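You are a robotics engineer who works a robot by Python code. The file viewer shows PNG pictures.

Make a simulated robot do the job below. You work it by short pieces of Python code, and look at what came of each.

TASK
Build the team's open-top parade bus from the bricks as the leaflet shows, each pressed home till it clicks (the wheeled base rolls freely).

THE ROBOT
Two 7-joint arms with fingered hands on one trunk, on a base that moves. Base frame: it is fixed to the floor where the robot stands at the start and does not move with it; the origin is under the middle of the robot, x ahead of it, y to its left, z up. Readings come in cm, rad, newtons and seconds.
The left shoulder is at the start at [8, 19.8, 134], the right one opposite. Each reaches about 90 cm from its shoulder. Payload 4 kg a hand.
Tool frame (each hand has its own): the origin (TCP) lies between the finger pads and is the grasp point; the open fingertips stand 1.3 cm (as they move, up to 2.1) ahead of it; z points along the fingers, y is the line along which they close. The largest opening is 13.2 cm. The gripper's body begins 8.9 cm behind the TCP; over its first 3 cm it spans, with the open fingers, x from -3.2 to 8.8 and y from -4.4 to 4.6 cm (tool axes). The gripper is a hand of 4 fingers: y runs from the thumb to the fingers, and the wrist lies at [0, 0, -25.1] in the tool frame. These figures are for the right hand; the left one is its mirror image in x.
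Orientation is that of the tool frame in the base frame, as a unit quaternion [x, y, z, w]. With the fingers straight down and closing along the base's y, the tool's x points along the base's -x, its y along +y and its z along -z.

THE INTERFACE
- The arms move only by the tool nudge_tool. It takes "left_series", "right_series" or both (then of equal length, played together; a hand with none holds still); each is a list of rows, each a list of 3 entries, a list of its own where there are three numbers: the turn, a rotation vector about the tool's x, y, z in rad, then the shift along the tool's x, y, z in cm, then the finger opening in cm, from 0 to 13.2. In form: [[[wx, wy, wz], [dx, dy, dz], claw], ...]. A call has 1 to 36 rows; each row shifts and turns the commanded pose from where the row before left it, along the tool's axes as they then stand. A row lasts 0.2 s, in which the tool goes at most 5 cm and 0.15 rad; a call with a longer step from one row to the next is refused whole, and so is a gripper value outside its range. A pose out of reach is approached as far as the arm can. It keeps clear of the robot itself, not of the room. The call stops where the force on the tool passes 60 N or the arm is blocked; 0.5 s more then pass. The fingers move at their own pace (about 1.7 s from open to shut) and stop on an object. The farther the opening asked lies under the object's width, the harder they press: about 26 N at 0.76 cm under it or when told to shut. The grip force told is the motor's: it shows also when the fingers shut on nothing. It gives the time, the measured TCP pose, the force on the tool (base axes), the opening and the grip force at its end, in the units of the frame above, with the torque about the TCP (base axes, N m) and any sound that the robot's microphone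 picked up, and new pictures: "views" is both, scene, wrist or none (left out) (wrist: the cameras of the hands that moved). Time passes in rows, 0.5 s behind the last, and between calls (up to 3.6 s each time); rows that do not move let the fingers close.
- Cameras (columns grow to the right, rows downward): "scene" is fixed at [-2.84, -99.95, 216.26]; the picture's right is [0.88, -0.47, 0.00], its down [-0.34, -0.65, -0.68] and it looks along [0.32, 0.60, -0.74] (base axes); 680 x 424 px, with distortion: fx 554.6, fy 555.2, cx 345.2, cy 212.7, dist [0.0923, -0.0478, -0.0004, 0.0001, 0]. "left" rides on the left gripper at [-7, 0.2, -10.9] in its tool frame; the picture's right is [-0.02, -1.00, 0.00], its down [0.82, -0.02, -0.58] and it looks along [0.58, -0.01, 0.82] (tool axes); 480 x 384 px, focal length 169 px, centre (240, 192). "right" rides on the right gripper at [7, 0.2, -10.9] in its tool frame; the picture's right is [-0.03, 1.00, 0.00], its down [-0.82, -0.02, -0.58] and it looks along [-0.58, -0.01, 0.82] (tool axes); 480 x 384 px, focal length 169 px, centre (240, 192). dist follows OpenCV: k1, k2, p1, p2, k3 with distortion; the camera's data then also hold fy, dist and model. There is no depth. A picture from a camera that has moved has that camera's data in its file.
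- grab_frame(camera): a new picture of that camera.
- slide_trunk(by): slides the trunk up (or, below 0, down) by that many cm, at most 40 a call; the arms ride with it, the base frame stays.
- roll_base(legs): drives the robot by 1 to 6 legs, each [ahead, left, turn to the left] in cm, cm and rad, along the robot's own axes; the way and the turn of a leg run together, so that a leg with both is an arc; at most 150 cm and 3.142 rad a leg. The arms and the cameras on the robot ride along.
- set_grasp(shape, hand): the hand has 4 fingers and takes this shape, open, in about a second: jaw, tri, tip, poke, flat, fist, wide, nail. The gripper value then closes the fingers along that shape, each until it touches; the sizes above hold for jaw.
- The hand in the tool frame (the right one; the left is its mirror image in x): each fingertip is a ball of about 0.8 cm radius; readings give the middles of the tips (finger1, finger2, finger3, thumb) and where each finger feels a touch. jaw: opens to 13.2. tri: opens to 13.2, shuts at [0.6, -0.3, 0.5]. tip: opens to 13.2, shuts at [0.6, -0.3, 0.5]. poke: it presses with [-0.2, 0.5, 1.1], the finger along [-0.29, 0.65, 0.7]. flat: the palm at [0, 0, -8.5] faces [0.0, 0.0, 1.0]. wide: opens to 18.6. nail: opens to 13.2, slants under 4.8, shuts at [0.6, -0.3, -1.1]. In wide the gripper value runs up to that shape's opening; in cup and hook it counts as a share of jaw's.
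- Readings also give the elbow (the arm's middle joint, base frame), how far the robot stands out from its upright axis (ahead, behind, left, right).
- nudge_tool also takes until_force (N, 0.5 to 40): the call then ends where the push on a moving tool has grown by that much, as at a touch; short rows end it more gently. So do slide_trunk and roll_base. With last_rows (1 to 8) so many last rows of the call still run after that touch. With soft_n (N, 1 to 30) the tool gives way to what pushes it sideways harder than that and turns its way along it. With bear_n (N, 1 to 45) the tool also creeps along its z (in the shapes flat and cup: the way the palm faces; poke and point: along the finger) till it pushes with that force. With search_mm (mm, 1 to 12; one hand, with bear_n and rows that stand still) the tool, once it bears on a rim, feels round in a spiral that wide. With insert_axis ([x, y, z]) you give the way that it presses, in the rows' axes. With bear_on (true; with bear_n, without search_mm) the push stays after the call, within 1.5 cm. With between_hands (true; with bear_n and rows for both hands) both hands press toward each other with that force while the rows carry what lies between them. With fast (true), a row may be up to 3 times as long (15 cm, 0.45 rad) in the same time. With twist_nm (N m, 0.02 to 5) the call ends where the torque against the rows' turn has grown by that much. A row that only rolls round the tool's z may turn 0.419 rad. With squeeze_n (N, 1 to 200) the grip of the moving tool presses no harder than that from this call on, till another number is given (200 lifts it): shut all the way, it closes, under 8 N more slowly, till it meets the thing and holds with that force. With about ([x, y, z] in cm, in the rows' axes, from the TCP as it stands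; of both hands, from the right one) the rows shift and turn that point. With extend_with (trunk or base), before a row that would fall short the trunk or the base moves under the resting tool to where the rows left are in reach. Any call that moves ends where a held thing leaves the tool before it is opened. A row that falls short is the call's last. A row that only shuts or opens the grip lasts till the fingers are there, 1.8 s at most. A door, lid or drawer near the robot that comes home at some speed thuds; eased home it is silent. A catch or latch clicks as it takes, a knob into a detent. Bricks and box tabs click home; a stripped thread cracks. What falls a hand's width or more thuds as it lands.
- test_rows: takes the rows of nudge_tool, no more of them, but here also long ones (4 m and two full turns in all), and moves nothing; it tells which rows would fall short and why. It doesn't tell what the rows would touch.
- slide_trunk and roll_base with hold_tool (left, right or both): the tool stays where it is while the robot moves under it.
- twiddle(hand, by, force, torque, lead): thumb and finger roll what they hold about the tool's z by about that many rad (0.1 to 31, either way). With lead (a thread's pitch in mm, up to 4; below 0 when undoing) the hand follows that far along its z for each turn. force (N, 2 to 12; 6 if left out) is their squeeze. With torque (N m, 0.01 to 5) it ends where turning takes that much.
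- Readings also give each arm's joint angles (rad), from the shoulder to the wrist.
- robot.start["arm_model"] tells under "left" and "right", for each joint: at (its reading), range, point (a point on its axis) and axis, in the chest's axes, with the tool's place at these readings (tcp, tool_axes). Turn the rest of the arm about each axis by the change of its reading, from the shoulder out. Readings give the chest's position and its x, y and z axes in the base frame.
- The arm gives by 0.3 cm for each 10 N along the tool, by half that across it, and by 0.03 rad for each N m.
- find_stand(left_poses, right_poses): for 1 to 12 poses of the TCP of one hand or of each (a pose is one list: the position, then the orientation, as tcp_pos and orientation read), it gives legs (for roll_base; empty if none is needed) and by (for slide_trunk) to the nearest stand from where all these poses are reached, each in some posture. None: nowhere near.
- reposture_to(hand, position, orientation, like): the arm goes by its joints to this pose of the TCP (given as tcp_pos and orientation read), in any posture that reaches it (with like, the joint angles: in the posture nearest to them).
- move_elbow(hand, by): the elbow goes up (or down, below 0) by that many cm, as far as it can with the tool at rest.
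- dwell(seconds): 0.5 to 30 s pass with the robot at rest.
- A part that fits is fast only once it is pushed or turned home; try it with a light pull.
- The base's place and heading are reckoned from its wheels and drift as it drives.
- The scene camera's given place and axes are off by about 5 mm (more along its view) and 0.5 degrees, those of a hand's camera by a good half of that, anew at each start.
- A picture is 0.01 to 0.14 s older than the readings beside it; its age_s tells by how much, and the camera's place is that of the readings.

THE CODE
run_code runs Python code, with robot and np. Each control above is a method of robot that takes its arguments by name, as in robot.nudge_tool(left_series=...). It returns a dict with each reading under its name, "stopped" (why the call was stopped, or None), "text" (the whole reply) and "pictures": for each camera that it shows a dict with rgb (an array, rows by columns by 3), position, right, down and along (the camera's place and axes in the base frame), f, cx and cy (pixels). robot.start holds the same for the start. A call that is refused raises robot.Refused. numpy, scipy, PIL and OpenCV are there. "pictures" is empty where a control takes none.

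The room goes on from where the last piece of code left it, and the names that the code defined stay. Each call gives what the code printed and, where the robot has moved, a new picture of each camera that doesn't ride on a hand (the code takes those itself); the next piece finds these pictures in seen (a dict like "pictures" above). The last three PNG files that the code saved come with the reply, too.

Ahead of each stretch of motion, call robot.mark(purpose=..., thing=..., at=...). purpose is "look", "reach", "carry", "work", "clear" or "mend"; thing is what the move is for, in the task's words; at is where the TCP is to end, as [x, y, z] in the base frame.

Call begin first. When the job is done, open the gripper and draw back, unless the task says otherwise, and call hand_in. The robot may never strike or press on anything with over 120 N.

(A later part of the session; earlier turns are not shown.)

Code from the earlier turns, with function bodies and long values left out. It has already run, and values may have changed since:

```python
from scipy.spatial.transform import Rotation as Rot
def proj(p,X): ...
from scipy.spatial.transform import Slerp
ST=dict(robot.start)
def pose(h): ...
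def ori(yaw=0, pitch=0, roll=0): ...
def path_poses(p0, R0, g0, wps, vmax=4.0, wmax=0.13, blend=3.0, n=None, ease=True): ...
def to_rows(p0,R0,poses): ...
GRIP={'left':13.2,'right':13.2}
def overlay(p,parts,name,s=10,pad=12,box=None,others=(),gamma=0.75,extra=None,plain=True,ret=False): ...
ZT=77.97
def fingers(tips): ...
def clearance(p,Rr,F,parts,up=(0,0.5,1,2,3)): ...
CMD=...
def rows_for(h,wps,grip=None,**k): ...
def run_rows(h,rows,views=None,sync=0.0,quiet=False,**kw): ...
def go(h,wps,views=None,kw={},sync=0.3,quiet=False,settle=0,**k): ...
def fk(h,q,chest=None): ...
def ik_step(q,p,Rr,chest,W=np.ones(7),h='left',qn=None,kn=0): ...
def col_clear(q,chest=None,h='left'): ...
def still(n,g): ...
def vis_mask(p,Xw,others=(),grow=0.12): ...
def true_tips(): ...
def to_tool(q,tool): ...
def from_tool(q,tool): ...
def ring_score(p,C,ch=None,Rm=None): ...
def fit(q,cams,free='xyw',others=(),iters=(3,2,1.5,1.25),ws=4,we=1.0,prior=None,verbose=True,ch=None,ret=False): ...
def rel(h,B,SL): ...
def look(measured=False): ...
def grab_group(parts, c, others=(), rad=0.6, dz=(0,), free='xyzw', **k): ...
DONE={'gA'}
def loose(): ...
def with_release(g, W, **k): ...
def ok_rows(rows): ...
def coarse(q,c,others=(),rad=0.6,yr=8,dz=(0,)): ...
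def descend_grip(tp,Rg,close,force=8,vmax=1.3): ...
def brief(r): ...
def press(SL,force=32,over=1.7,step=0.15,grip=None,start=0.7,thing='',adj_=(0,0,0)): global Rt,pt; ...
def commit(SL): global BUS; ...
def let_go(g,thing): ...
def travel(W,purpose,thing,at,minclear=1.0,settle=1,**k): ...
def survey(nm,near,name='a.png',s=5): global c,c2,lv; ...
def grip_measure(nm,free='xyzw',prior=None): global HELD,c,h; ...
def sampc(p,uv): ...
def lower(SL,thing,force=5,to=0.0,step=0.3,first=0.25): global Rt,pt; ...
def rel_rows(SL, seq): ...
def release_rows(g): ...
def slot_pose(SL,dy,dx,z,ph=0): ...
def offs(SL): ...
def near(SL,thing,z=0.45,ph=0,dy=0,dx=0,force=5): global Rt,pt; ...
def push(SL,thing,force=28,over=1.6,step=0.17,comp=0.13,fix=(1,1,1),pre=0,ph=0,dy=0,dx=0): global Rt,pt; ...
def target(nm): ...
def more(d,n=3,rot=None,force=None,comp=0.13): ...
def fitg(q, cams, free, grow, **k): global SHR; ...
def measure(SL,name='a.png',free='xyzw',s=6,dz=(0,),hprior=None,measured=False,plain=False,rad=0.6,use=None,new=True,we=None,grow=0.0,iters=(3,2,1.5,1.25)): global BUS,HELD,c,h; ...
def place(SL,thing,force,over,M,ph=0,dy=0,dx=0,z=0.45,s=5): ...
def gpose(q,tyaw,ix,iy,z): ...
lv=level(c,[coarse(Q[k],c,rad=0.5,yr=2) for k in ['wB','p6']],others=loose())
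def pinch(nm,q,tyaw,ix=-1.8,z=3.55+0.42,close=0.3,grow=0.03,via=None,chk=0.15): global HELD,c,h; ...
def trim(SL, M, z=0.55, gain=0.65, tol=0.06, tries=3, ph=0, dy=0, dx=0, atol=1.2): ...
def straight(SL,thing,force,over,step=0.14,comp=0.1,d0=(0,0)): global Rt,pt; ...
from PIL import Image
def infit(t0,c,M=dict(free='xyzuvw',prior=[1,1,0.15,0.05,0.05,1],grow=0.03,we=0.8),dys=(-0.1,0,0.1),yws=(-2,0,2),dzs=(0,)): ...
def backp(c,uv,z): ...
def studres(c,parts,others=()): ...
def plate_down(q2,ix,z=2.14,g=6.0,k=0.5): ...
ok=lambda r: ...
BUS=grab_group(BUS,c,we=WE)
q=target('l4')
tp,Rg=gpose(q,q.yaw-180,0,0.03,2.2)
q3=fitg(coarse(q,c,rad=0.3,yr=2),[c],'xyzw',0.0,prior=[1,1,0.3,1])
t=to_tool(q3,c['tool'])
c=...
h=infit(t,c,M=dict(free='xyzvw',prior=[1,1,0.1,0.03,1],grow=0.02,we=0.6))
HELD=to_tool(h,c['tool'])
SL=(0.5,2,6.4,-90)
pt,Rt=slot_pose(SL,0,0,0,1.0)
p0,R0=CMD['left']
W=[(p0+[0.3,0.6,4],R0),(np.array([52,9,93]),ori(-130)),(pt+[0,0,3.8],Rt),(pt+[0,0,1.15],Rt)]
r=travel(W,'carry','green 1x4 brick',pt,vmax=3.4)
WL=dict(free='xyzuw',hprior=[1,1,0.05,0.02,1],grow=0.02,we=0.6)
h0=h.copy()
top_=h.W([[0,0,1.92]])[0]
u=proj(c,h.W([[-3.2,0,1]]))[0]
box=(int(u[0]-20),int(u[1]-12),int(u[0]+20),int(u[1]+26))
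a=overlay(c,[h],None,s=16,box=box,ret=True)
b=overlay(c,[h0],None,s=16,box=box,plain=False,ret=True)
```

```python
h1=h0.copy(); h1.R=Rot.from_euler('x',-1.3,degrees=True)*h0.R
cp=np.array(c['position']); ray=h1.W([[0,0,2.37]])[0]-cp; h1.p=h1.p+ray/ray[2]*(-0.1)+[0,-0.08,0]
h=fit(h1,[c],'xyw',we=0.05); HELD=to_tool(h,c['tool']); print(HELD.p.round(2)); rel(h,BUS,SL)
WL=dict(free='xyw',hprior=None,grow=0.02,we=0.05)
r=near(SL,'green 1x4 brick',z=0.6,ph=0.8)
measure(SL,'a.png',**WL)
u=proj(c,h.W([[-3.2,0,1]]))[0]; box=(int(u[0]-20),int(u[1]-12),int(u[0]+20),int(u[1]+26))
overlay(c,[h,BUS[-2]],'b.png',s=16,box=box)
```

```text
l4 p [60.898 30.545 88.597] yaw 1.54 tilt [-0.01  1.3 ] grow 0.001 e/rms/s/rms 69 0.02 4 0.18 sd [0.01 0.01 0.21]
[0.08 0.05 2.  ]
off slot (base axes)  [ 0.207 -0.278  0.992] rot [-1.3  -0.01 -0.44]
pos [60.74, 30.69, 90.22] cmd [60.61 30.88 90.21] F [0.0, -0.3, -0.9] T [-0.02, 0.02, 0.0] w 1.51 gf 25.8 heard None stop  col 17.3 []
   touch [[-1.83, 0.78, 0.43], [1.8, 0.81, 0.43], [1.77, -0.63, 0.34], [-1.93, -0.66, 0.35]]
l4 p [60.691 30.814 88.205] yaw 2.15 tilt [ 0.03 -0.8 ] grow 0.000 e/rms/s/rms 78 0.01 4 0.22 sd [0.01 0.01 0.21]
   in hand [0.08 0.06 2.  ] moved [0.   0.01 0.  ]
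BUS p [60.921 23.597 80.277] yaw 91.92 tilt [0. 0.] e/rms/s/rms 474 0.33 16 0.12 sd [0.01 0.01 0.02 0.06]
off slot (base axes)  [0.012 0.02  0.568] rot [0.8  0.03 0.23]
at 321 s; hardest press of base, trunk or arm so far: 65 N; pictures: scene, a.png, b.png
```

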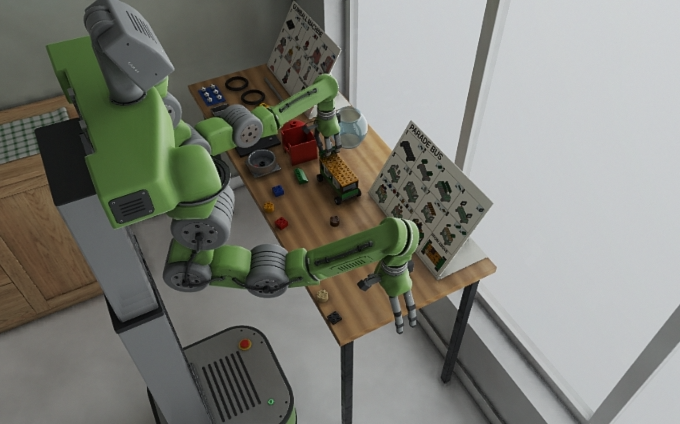

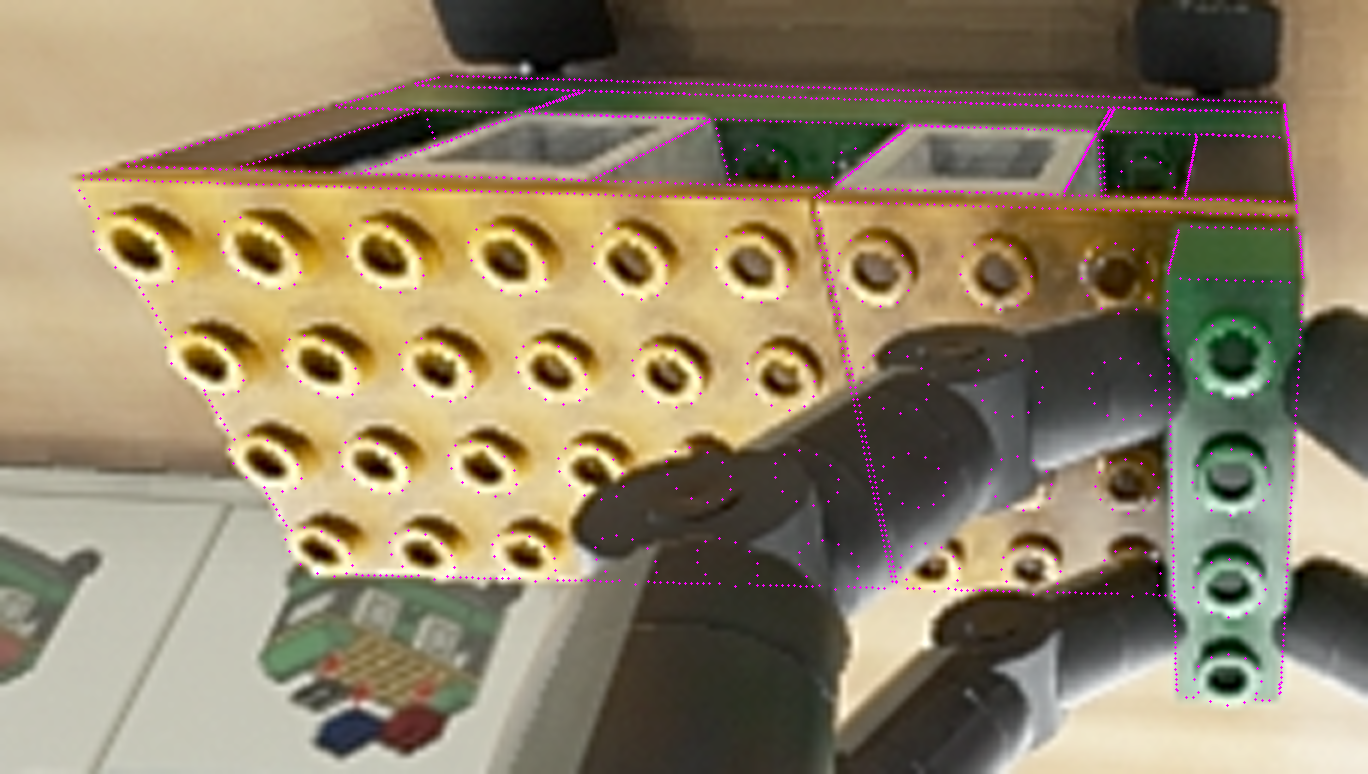

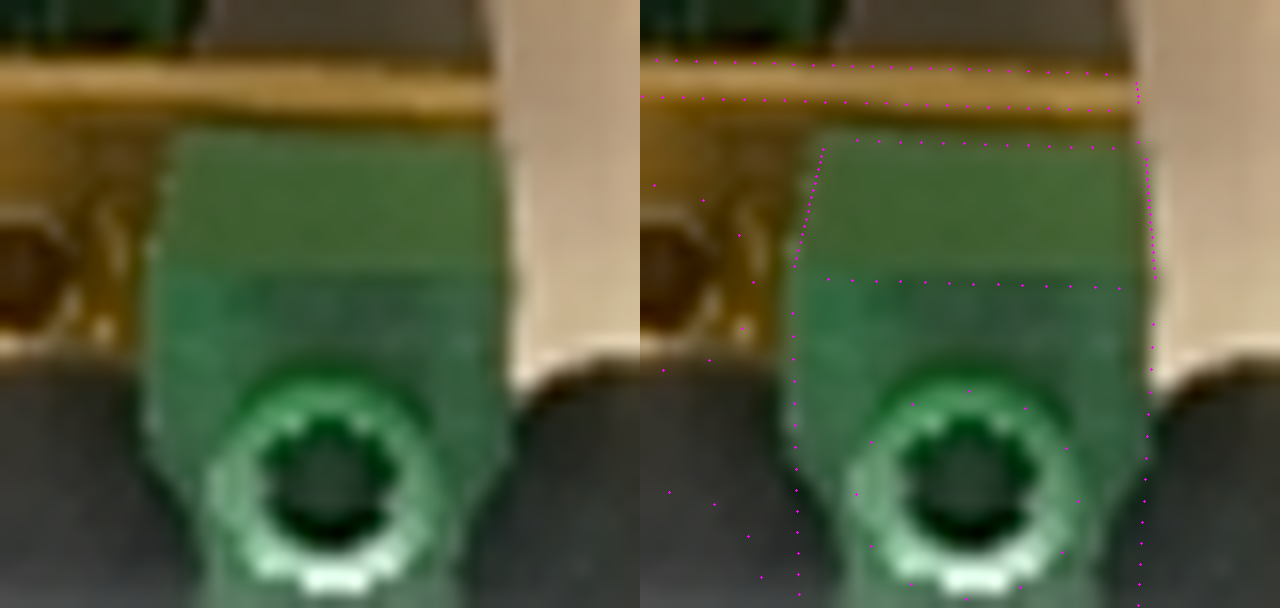

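```python
r=straight(SL,'green 1x4 brick',force=22,over=1.3,step=0.15,comp=0.22,d0=(0.02,-0.02))
WL2=dict(free='xyzw',hprior=[1,1,0.15,1],grow=0.02,we=0.3)
measure(SL,'a.png',measured=True,**WL2)
```

```text
seat z 89.64
pos [60.28, 30.68, 88.35] cmd [60.33 30.8  88.34] F [-0.9, -0.3, 2.4] T [-0.02, -0.01, 0.0] w 1.54 gf 26.5 heard None stop  col 17.1 []
   touch [[-1.76, 0.88, 0.41], [1.81, 0.75, 0.41], [1.8, -0.74, 0.41], [-1.92, -0.65, 0.28]]
l4 p [60.301 30.641 86.465] yaw 2.24 tilt [-0.05 -0.78] grow -0.001 e/rms/s/rms 84 0.12 4 0.07 sd [0.03 0.01 0.04 0.19]
   in hand [0.02 0.03 1.89] moved [-0.06 -0.03 -0.11]
BUS p [61.449 23.092 80.249] yaw 91.74 tilt [0. 0.] e/rms/s/rms 172 0.53 4 0.45 sd [0.03 0.05 0.05 0.16]
off slot (base axes)  [-0.93   0.352 -1.144] rot [ 0.78 -0.06  0.51]
at 324 s; hardest press of base, trunk or arm so far: 65 N; pictures: scene, a.png
```

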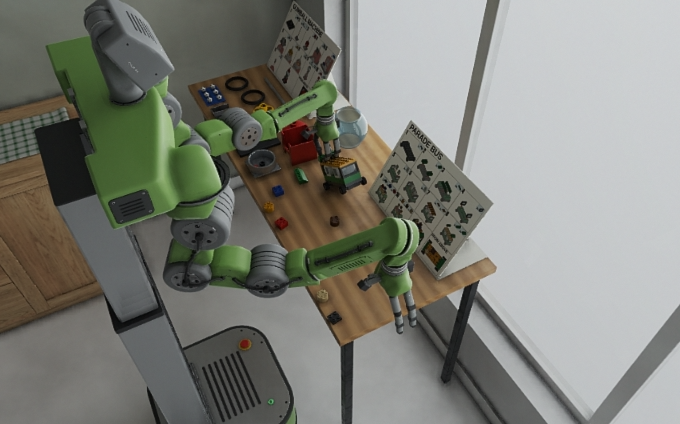

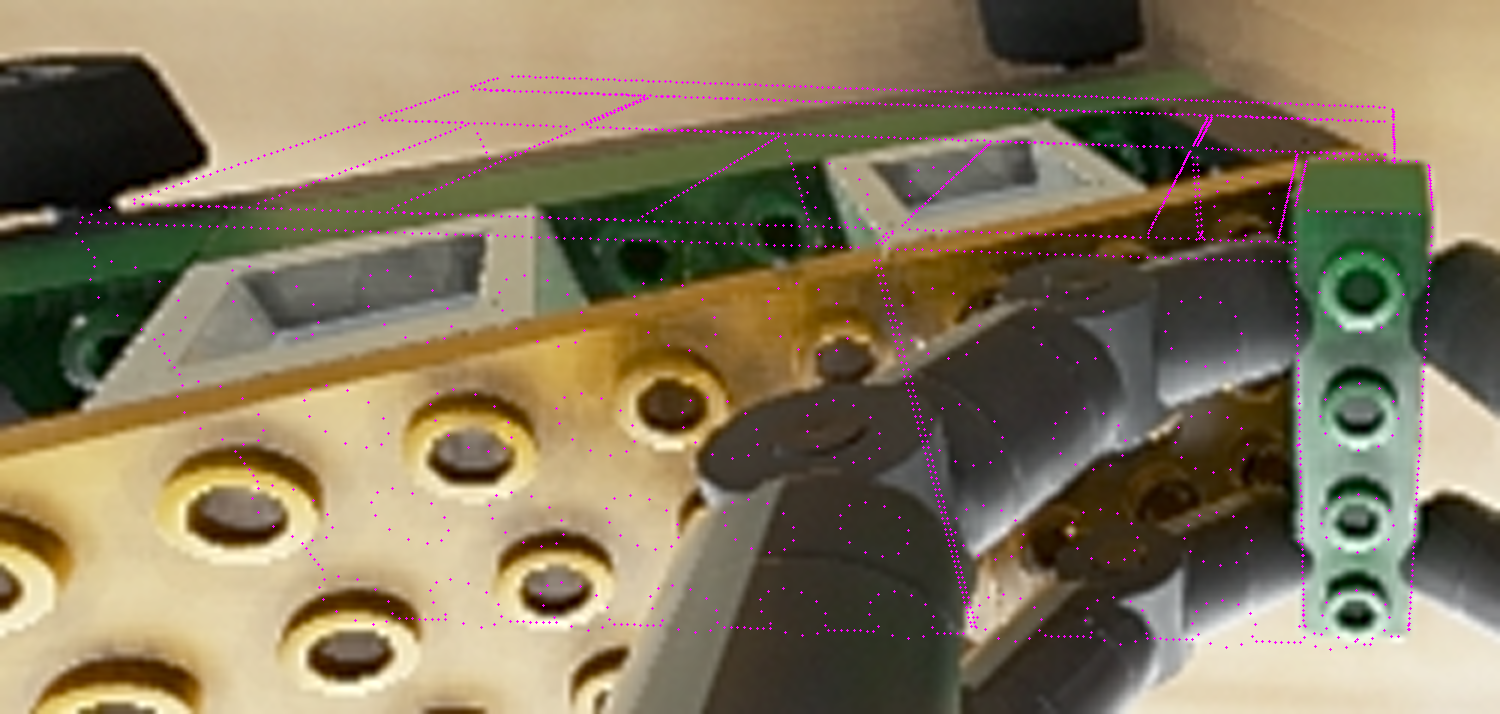

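```python
Image.fromarray(c['rgb']).resize((1440,1152),Image.BICUBIC).save('b.png')
sc=robot.grab_frame(camera='scene')['pictures']['scene']
Image.fromarray(sc['rgb'][120:220,290:400]).resize((1100,1000),Image.BICUBIC).save('c.png')
B0=[b.copy() for b in BUS]
# restore the last good level pose
def setbus(B,p,R):
    b0=B[0]; out=[]
    for b in B:
        n=b.copy(); n.p=p+(R*b0.R.inv()).apply(b.p-b0.p); n.R=R*b0.R.inv()*b.R; out.append(n)
    return out
BUS=setbus(BUS,np.array([60.921,23.597,80.277]),Rot.from_euler('z',91.92,degrees=True))
print(BUS[0].H, c['position'])
def tipped(B,ang,shift,zax=ZT+1.6):
    b=B[0]; ax=b.W([[6.5,0,0]])[0]; ax[2]=zax; ex=b.R.apply([0,-1,0]); ey=b.R.apply([1,0,0]); Rr=Rot.from_rotvec(-ex*np.radians(ang))
    return setbus(B,ax+Rr.apply(b.p-ax)+ey*shift,Rr*b.R)
best=[]
for ang in np.arange(10,40,1.0):
    for sh in np.arange(-5,0.1,0.15):
      for zo in (-0.15,0,0.15):
        B=tipped(BUS,ang,sh); Sw=np.concatenate([b.W(b.studs()) for b in B[-2:]])+[0,0,zo]; okk=vis_mask(c,Sw,[h],0.05)
        if okk.sum()>5: best.append((ring_score(c,Sw[okk][None]).mean(),ang,sh,zo))
best.sort(reverse=True); print(best[:6])
```

```text
0.96 [53.23973899 30.42484098 99.34643224]
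[(np.float64(1.4153881446597374), np.float64(33.0), np.float64(-4.099999999999998), -0.15), (np.float64(1.3601616746828553), np.float64(32.0), np.float64(-4.099999999999998), -0.15), (np.float64(1.30159466485362), np.float64(32.0), np.float64(-3.9499999999999975), -0.15), (np.float64(1.2868153125549078), np.float64(31.0), np.float64(-3.649999999999997), 0), (np.float64(1.2717205940746577), np.float64(29.0), np.float64(-3.349999999999996), 0.15), (np.float64(1.2249380572134234), np.float64(31.0), np.float64(-3.799999999999997), 0)]
at 324 s; hardest press of base, trunk or arm so far: 65 N; pictures: b.png, c.png
```

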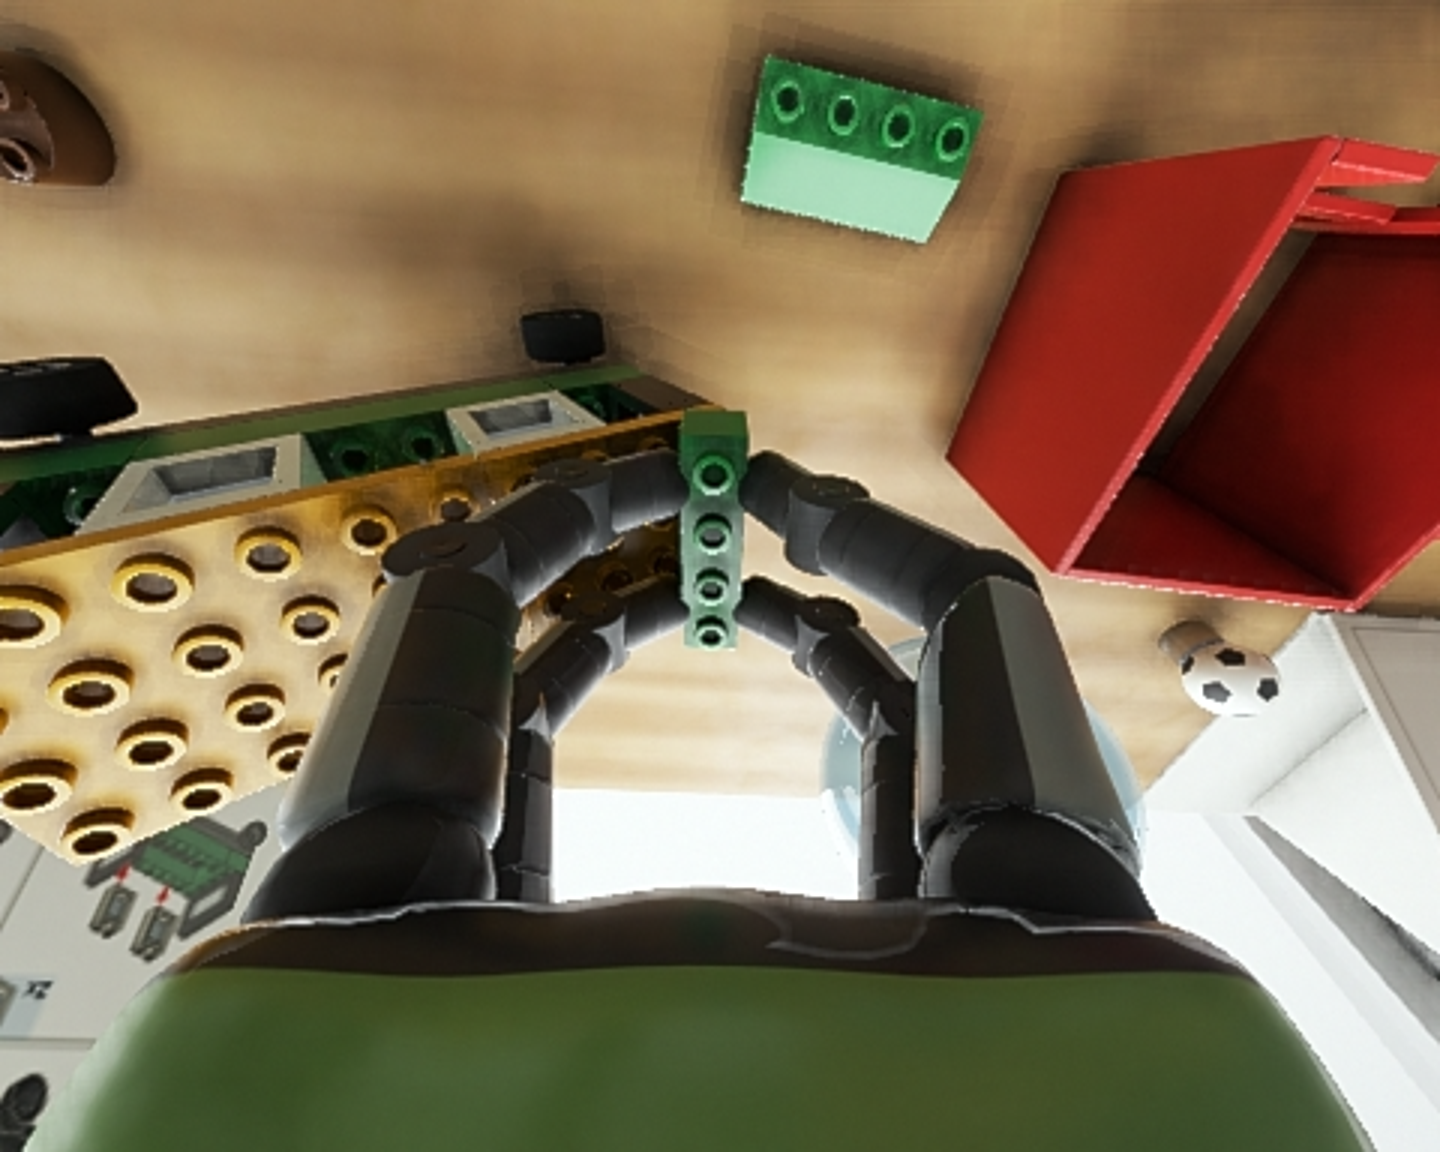

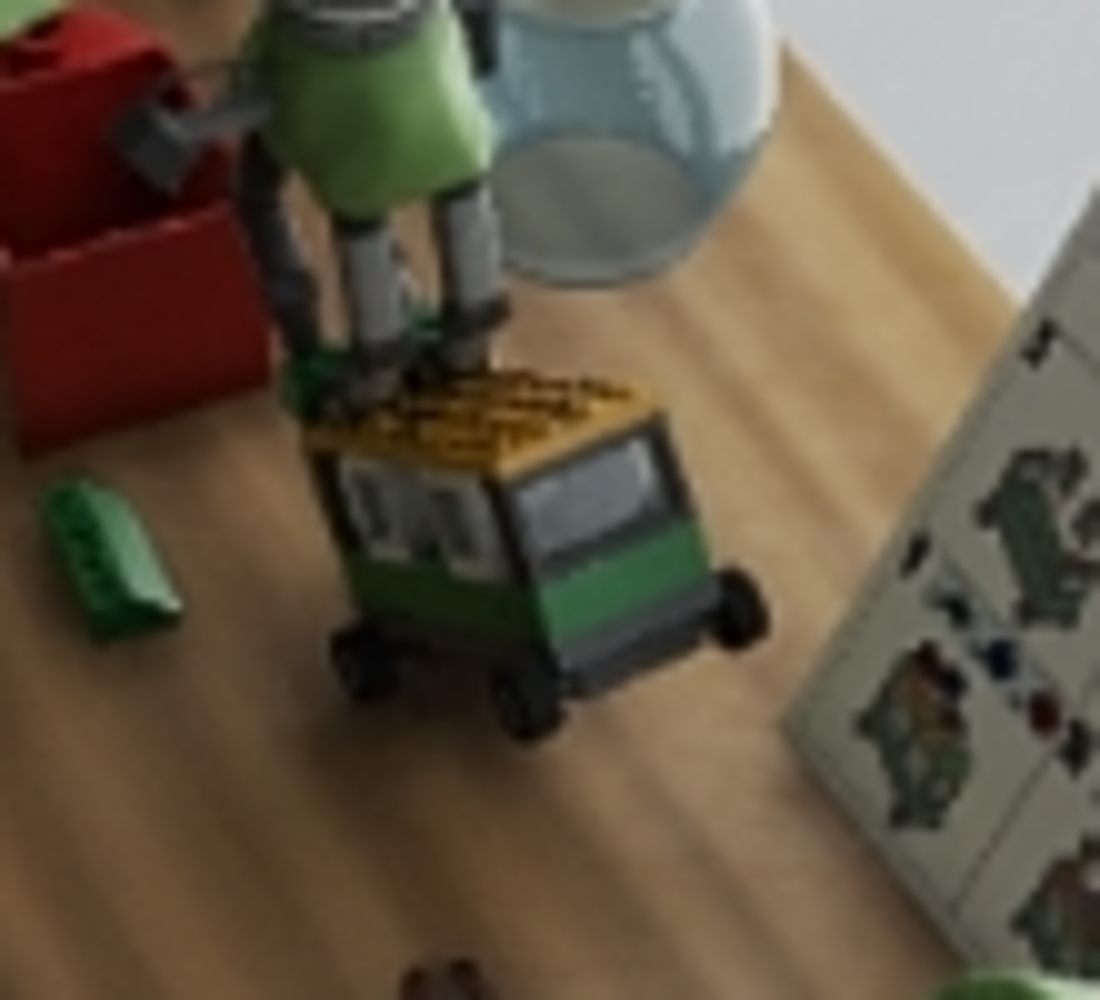

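```python
def tilt_fit(c,angs,shs):
    best=[]
    for ang in angs:
        for sh in shs(ang):
            B=tipped(BUS,ang,sh); Sw=np.concatenate([b.W(b.studs()) for b in B[-2:]]); okk=vis_mask(c,Sw,[h],0.05)
            if okk.sum()<=5: continue
            G=np.array([[dx,0,zo] for dx in (-0.3,-0.15,0,0.15) for zo in (-0.15,0,0.15)])
            s_=ring_score(c,Sw[okk][None]+G[:,None]).mean(1); best.append((round(s_.max(),2),ang,round(sh,2),G[s_.argmax()]))
    best.sort(key=lambda t:-t[0]); print(best[:3]); return best[0]
robot.mark(purpose='mend',thing='the tipped bus',at=[60.45,30.8,89.6])
p0,R0=CMD['left']
poses=[(p0+[0.1*i/10,0,0.75*i/10],R0,GRIP['left']) for i in range(1,11)]
r=run_rows('left',to_rows(p0,R0,poses),quiet=True); brief(r)
c=look(); h=from_tool(HELD,c['tool'])
Image.fromarray(c['rgb']).resize((1200,960),Image.BICUBIC).save('b.png')
tilt_fit(c,np.arange(0,34,1.0),lambda a: -7.7*np.sin(np.radians(a))+np.arange(-0.9,0.91,0.15))
```

```text
pos [60.37, 30.73, 89.19] cmd [60.43 30.8  89.09] F [0.7, -0.5, 3.3] T [0.04, -0.04, 0.02] w 1.54 gf 26.0 heard None stop  col 17.1 []
   touch [[-1.87, 0.86, 0.43], [1.85, 0.85, 0.44], [1.76, -0.83, 0.39], [-1.87, -0.76, 0.34]]
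[(np.float64(1.53), np.float64(19.0), np.float64(-2.06), array([-0.15,  0.  ,  0.  ])), (np.float64(1.44), np.float64(20.0), np.float64(-2.18), array([-0.15,  0.  , -0.15])), (np.float64(1.39), np.float64(18.0), np.float64(-1.78), array([-0.15,  0.  ,  0.15]))]
at 327 s; hardest press of base, trunk or arm so far: 65 N; pictures: scene, b.png
```

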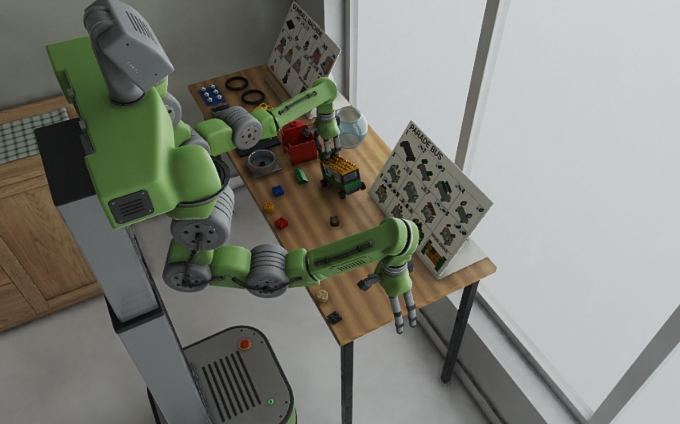

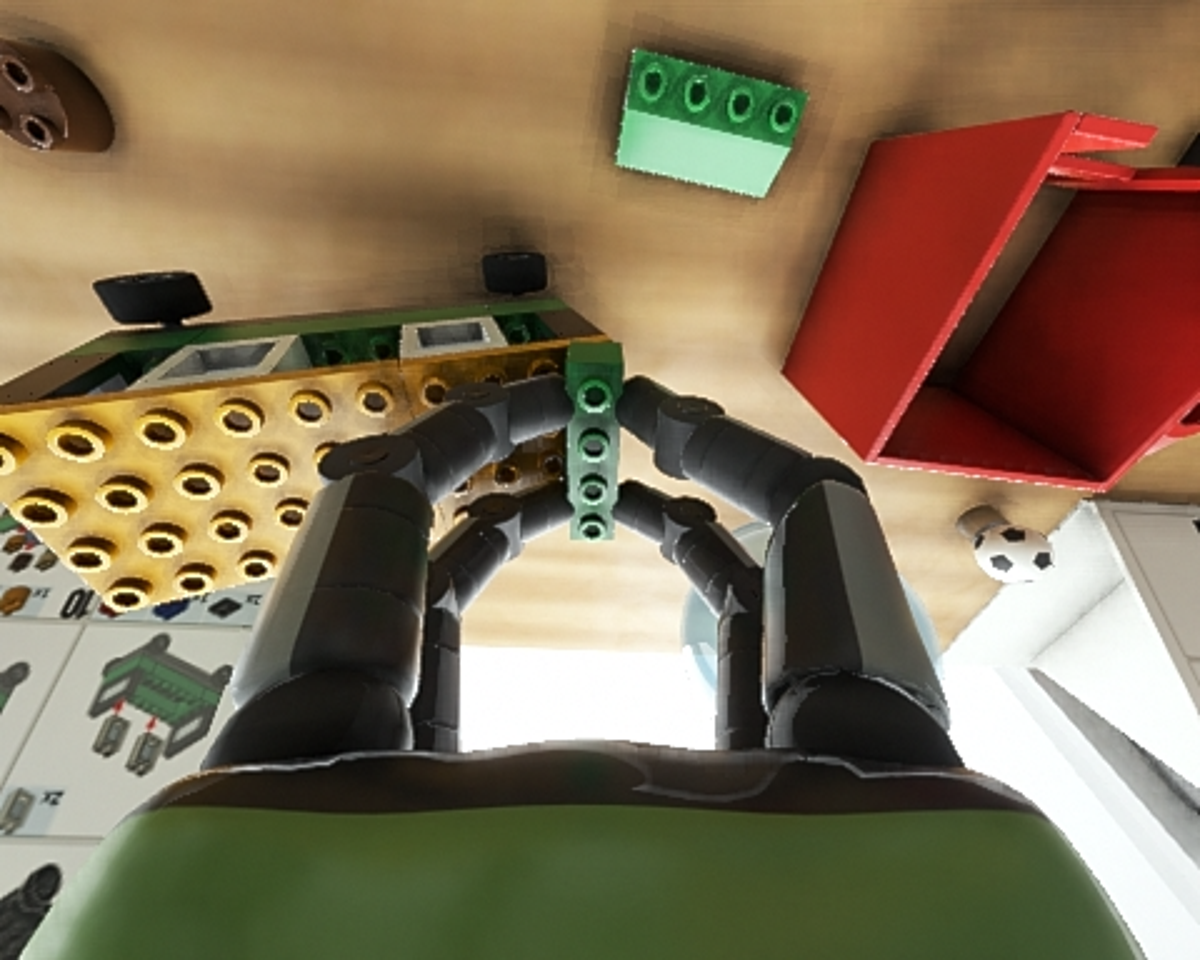

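```python
p0,R0=CMD['left']
poses=[(p0+[0.1*i/12,0,0.48*i/12],R0,GRIP['left']) for i in range(1,13)]
r=run_rows('left',to_rows(p0,R0,poses),quiet=True); brief(r)
c=look(); h=from_tool(HELD,c['tool'])
Image.fromarray(c['rgb']).resize((1200,960),Image.BICUBIC).save('b.png')
tilt_fit(c,np.arange(0,22,1.0),lambda a: -7.7*np.sin(np.radians(a))+np.arange(-0.9,0.91,0.15))
```

```text
pos [60.64, 30.72, 89.65] cmd [60.53 30.8  89.57] F [0.5, -0.2, 3.9] T [0.0, -0.06, 0.0] w 1.54 gf 26.2 heard None stop  col 17.2 []
   touch [[-1.79, 0.86, 0.35], [1.85, 0.77, 0.43], [1.79, -0.86, 0.5], [-1.85, -0.74, 0.29]]
[(np.float64(1.95), np.float64(0.0), np.float64(0.0), array([-0.15,  0.  ,  0.  ])), (np.float64(1.7), np.float64(0.0), np.float64(-0.15), array([ 0.  ,  0.  , -0.15])), (np.float64(1.6), np.float64(1.0), np.float64(-0.13), array([-0.15,  0.  , -0.15]))]
at 330 s; hardest press of base, trunk or arm so far: 65 N; pictures: scene, b.png
```

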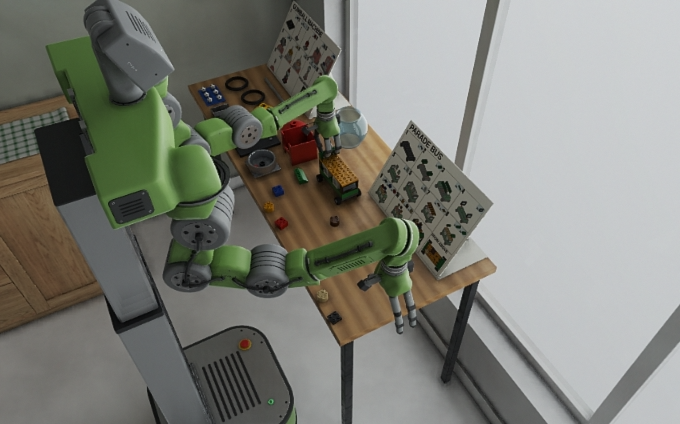

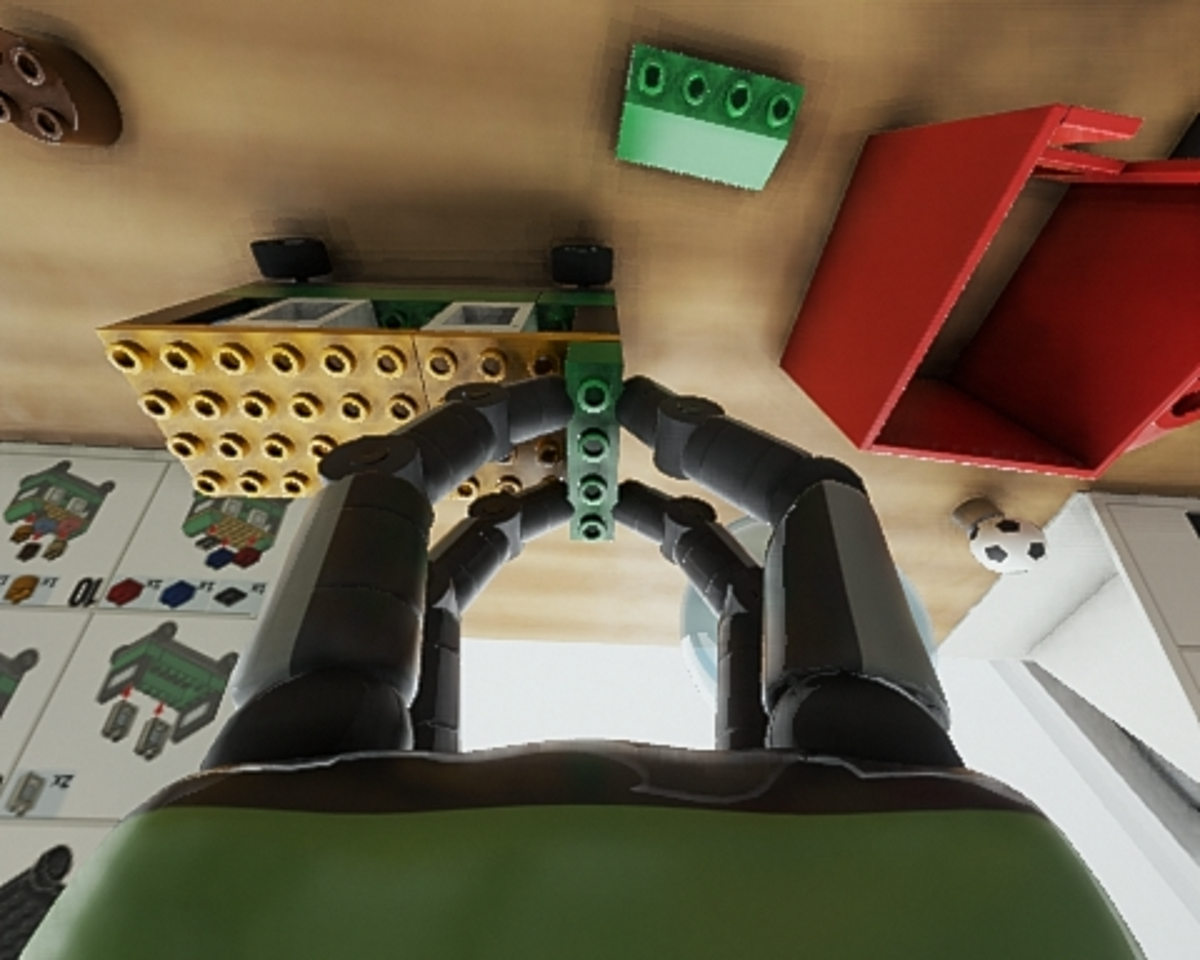

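```python
measure(SL,'a.png',measured=True,**WL2)
studres(c,[BUS[-2]],[h])
print({k:v for k,v in ST.items() if k.startswith('right') or 'chest' in k or 'trunk' in k})
print(CMD['right'][0],CMD['right'][1].as_quat(), CMD['right'][1].as_matrix().round(2))
am=robot.start['arm_model']['right']; print(am)
```

```text
l4 p [60.63  30.669 87.838] yaw 2.17 tilt [-0.17 -0.79] grow -0.002 e/rms/s/rms 89 0.1 4 0.09 sd [0.03 0.01 0.05 0.18]
   in hand [-0.02  0.04  1.81] moved [-0.03  0.01 -0.07]
BUS p [60.985 23.443 80.182] yaw 92.45 tilt [0. 0.] e/rms/s/rms 469 0.39 17 0.17 sd [0.01 0.01 0.01 0.06]
off slot (base axes)  [-0.048  0.033  0.296] rot [ 0.79 -0.17 -0.28]
   p4 i 3.5 j 0.5 dx,dy [0.027 0.019] w 0.98
   p4 i 2.5 j 0.5 dx,dy [ 0.017 -0.008] w 0.97
   p4 i 1.5 j 2.5 dx,dy [ 0.044 -0.067] w 0.88
{'right_tcp_pos': [43.56, -37.39, 99.87], 'right_orientation': [0.001, 1.0, 0.0, -0.001], 'right_contact_force': [0.3, -0.5, 0.4], 'right_torque': [-0.01, -0.01, 0.01], 'right_gripper_width': 13.2, 'right_grasp_force': 0.0, 'right_shape': 'jaw', 'right_fingertips': [[1.83, 7.44, 0.58], [-1.81, 7.37, 0.54], [-1.81, -7.42, 0.49], [1.77, -7.41, 0.56]], 'right_joint angles': [0.463, -0.358, 1.485, 0.929, 1.864, 2.843, -0.171], 'right_elbow': [17.8, -24.76, 114.3], 'trunk travel left (down, up)': [-75.0, 9.0], 'chest position': [0.26, 0.0, 133.69], 'chest axes': [[1.0, 0.0, -0.0023], [0.0, 1.0, 0.0003], [0.0023, -0.0003, 1.0]], 'hardest press of base, trunk or arm so far': '65 N', 'right_mean force': [0.11, -0.16, 0.25]}
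[ 43.58 -37.52  99.84] [0. 1. 0. 0.] [[-1.  0.  0.]
 [ 0.  1.  0.]
 [ 0.  0. -1.]]
{'at': [0.46356, -0.35291, 1.46416, 0.94318, 1.87413, 2.83162, -0.16057], 'range': [[-1.8675, 1.8675], [-1.15192, 2.16421], [-0.45379, 1.65806], [0.03491, 2.56563], [-2.86234, 2.86234], [-2.86234, 2.86234], [-3.00197, 3.00197]], 'point': [[7.7, -19.76, 10.03], [7.72, -19.76, 0.03], [2.56, -17.16, -15.74], [17.46, -24.61, -19.93], [26.69, -29.22, -18.56], [43.1, -37.44, -8.88], [43.12, -37.44, -15.88]], 'axis': [[0.0021, 0.0, -1.0], [-0.4472, -0.8944, -0.001], [-0.4472, -0.8944, -0.001], [-0.4472, -0.8944, -0.001], [0.7909, -0.3959, 0.4666], [0.8565, -0.1384, -0.4973], [0.0033, 0.0, -1.0]], 'slides': [False, False, False, False, False, False, False], 'tcp': [43.18, -37.44, -34.02], 'tool_axes': [[-1.0, 0.0, -0.0033], [0.0, 1.0, 0.0], [0.0033, 0.0, -1.0]]}
at 330 s; hardest press of base, trunk or arm so far: 65 N; pictures: a.png
```

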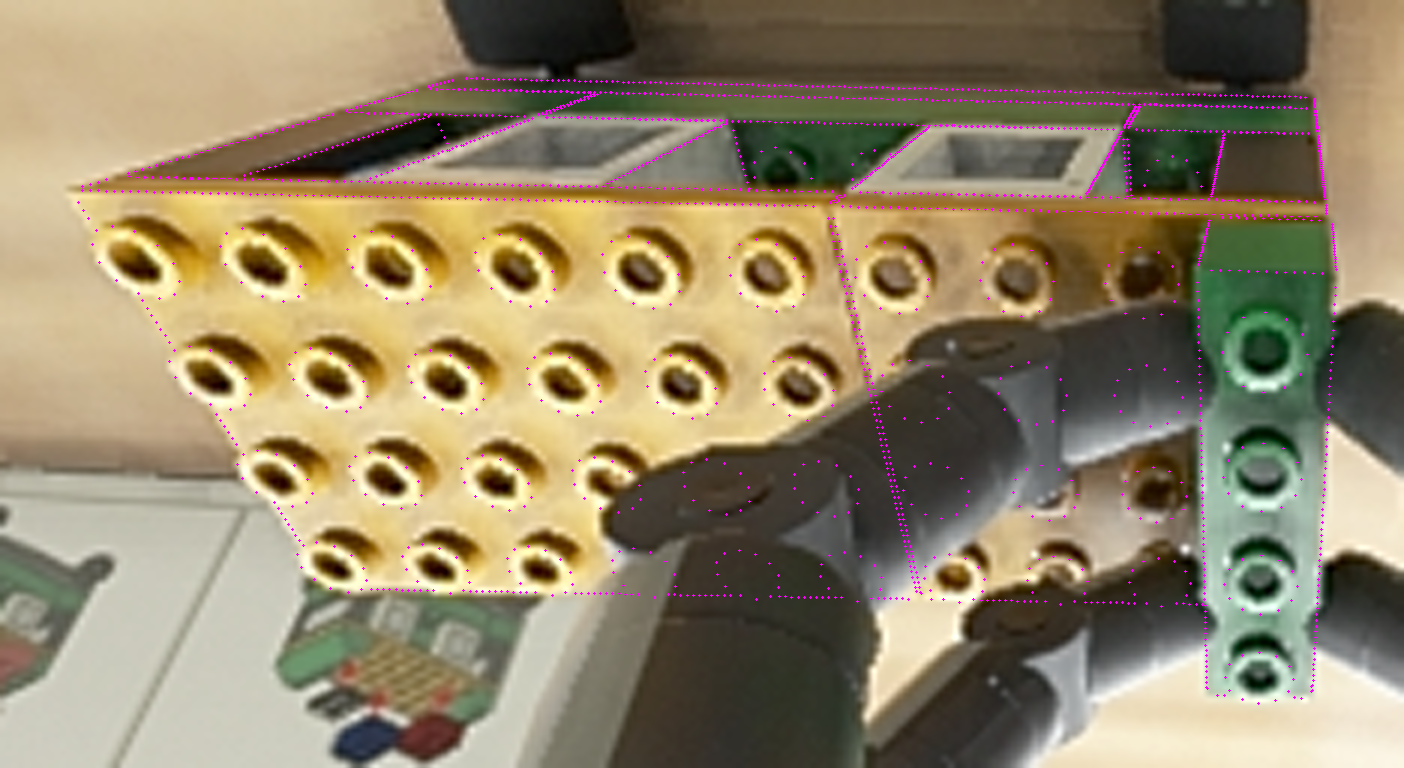

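```python
def segd(a0,a1,b0,b1):
    s=np.linspace(0,1,15)[:,None]; A=a0+(a1-a0)*s; B=b0+(b1-b0)*s; return np.linalg.norm(A[:,None]-B[None],axis=2).min()
def armgap(qr,ql):
    Pr,Rr_,_=fk('right',qr); Pl,Rl_,_=fk('left',ql); rr=[7,7,7,6,5.5,5.5,5.5]; mn=99
    cr=Pr[-1]+Rr_@np.array([7,0,-10.9]); cl=Pl[-1]+Rl_@np.array([-7,0,-10.9])
    SR=[(Pr[i],Pr[i+1],rr[i]) for i in range(1,7)]+[(cr,cr,3)]; SL_=[(Pl[i],Pl[i+1],rr[i]) for i in range(1,7)]+[(cl,cl,3)]
    return min(segd(a0,a1,b0,b1)-ra-rb for a0,a1,ra in SR for b0,b1,rb in SL_)
def predictR(wps,q=None,start=None,**k):
    q=np.array(ST['right_joint angles']) if q is None else np.array(q); ql=np.array(ST['left_joint angles'])
    p0,R0=start or CMD['right']; mn=99;em=0;dq=0;ag=99
    for p,Rr,_ in path_poses(p0,R0,5,wps,**k):
        q1,e=ik_step(q,p,Rr,None,h='right'); dq=max(dq,np.abs(q1-q).max()); q=q1; mn=min(mn,col_clear(q,None,'right')); em=max(em,e); ag=min(ag,armgap(q,ql))
    print('   q',q.round(2),'col %.1f'%mn,'err %.3f'%em,'dq %.2f'%dq,'gap to left arm %.1f'%ag); return q,mn,ag,em
CMD['right']=pose('right')[0],ori(0)
hold=BUS[0].W([[(5-8)*1.6,0,0.96+6.4]])[0]; print(hold)
sh=np.array([8,-19.8]); az=(hold[:2]-sh)/np.linalg.norm(hold[:2]-sh)
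cands={}
for tilt in (10,20,30):
    for yaw in (0,35,90):
        Rr=Rot.from_rotvec(np.radians(tilt)*np.cross([0,0,-1],[az[0],az[1],0]))*ori(yaw)
        tp_=hold+[0,0,1.8]
        W=[(np.array([50,-8,98.5]),Slerp([0,1],Rot.concatenate([ori(0),Rr]))(0.55)),(tp_+[-1,-1.5,4.5],Rr),(tp_,Rr)]
        print(tilt,yaw,Rr.apply([0,0,1]).round(2)); predictR(W)
        print('   ',robot.test_rows(right_series=rows_for('right',W,vmax=4.0)[:36])['text'][:260].replace('\n',' | '))
        cands[tilt,yaw]=W
```

```text
[61.19010943 18.64765889 87.54209106]
10 0 [ 0.14  0.1  -0.98]
   q [-0.63  1.12 -0.13  0.5   2.68  1.57  1.73] col 4.6 err 0.000 dq 0.20 gap to left arm 1.2
    every row is in reach | right fingertips at the last pose, as now bent (base frame): [[59.3, 26.1, 89.4], [62.9, 26.0, 89.9], [63.0, 11.3, 88.4], [59.4, 11.3, 87.9]]
10 35 [ 0.14  0.1  -0.98]
   q [-0.63  1.1  -0.09  0.47  2.68  1.56  1.13] col 4.6 err 0.000 dq 0.19 gap to left arm 1.2
    every row is in reach | right fingertips at the last pose, as now bent (base frame): [[55.5, 23.8, 88.6], [58.4, 25.8, 89.3], [66.9, 13.7, 89.2], [64.0, 11.6, 88.6]]
10 90 [ 0.14  0.1  -0.98]
   q [-0.63  1.08  0.    0.38  2.69  1.53  0.18] col 4.2 err 0.000 dq 0.18 gap to left arm 1.2
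    every row is in reach | right fingertips at the last pose, as now bent (base frame): [[53.9, 17.0, 87.7], [53.8, 20.6, 88.1], [68.5, 20.5, 90.1], [68.5, 16.9, 89.8]]
20 0 [ 0.28  0.2  -0.94]
   q [-0.63  0.77  0.03  0.9   2.66  1.61  1.71] col 4.7 err 0.000 dq 0.16 gap to left arm 1.2
    every row is in reach | right fingertips at the last pose, as now bent (base frame): [[59.3, 26.0, 89.9], [62.7, 25.9, 90.9], [63.2, 11.4, 88.0], [59.7, 11.6, 87.0]]
20 35 [ 0.28  0.2  -0.94]
   q [-0.63  0.74  0.11  0.84  2.67  1.6   1.11] col 4.6 err 0.000 dq 0.15 gap to left arm 1.2
    every row is in reach | right fingertips at the last pose, as now bent (base frame): [[55.6, 23.8, 88.4], [58.4, 25.8, 89.6], [66.9, 13.7, 89.5], [64.1, 11.7, 88.3]]
20 90 [ 0.28  0.2  -0.94]
   q [-0.63  0.67  0.3   0.69  2.68  1.56  0.17] col 3.9 err 0.000 dq 0.14 gap to left arm 1.2
    every row is in reach | right fingertips at the last pose, as now bent (base frame): [[54.2, 17.2, 86.5], [54.1, 20.7, 87.2], [68.3, 20.3, 91.3], [68.4, 16.7, 90.6]]
30 0 [ 0.41  0.29 -0.87]
   q [-0.62  0.58  0.08  1.11  2.71  1.48  1.77] col 4.8 err 0.000 dq 0.16 gap to left arm 1.2
    every row is in reach | right fingertips at the last pose, as now bent (base frame): [[59.2, 26.0, 90.4], [62.5, 25.7, 91.8], [63.4, 11.6, 87.5], [60.1, 11.8, 86.0]]
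30 35 [ 0.41  0.29 -0.87]
   q [-0.62  0.55  0.15  1.06  2.72  1.47  1.16] col 4.7 err 0.000 dq 0.14 gap to left arm 1.2
    every row is in reach | right fingertips at the last pose, as now bent (base frame): [[55.8, 24.0, 88.1], [58.3, 25.7, 89.9], [66.8, 13.6, 89.8], [64.3, 11.9, 88.0]]
30 90 [ 0.41  0.29 -0.87]
   q [-0.62  0.47  0.36  0.9   2.73  1.42  0.22] col 3.7 err 0.000 dq 0.13 gap to left arm 1.2
    every row is in reach | right fingertips at the last pose, as now bent (base frame): [[54.7, 17.5, 85.4], [54.4, 21.0, 86.5], [67.9, 20.0, 92.5], [68.2, 16.6, 91.4]]
at 330 s; hardest press of base, trunk or arm so far: 65 N; pictures: scene
```

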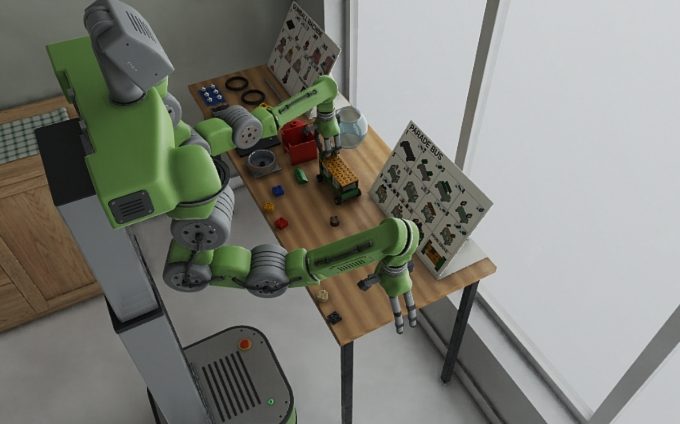

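```python
hold=BUS[0].W([[(5-8.5)*1.6,0,0.96+6.4]])[0]
RR=Rot.from_rotvec(np.radians(18)*np.cross([0,0,-1],[az[0],az[1],0]))*ori(35)
tpR=hold+[0,0,0.45+0.85]-RR.apply([1.8,0,0.5]); print(tpR)
W=[(np.array([50,-8,98.5]),Slerp([0,1],Rot.concatenate([ori(0),RR]))(0.55)),(tpR+[-0.5,-1,5],RR),(tpR+[0,0,1.0],RR)]
q_,mn,ag,em=predictR(W); rows=rows_for('right',W,vmax=4.0,blend=2.5,grip=0.8); t=robot.test_rows(right_series=rows)['text']; print(len(rows),t[:200])
assert t.startswith('every row') and mn>2
robot.mark(purpose='reach',thing="the bus's roof, to hold its front down",at=[float(x) for x in tpR])
r=run_rows('right',rows,quiet=True,views='both'); print(r['stopped'],r['right_tcp_pos'],r['right_contact_force'],r['right_joint angles'],r['right_fingertips'],'col %.1f'%col_clear(np.array(r['right_joint angles']),None,'right'),r['chest position']); brief(r)
c=look(True); Image.fromarray(np.concatenate([c['rgb'],r['pictures']['right']['rgb']],1)).resize((1920,768),Image.BICUBIC).save('b.png')
```

```text
[62.50212428 18.7387085  89.87378715]
   q [-0.61  0.85  0.07  0.74  2.66  1.62  1.09] col 4.6 err 0.000 dq 0.15 gap to left arm 1.3
18 every row is in reach
right fingertips at the last pose, as now bent (base frame): [[56.9, 23.9, 89.9], [59.7, 25.9, 91.0], [68.2, 13.8, 91.0], [65.4, 11.8, 89.8]]
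None [62.45, 18.9, 90.94] [-0.3, 0.1, 0.6] [-0.616, 0.764, 0.3, 0.569, 2.683, 1.573, 1.112] [[1.8, 1.21, 0.49], [-1.76, 1.23, 0.59], [-1.77, -1.17, 0.53], [1.81, -1.1, 0.51]] col 17.1 [0.42, 0.13, 133.91]
pos [60.63, 31.04, 89.64] cmd [60.53 30.8  89.57] F [0.4, 0.2, 3.4] T [0.0, -0.04, 0.02] w 1.53 gf 26.1 heard None stop  col 17.2 []
   touch [[-1.8, 0.77, 0.33], [1.83, 0.79, 0.37], [1.86, -0.74, 0.42], [-1.86, -0.78, 0.28]]
at 334 s; hardest press of base, trunk or arm so far: 65 N; pictures: scene, b.png
```

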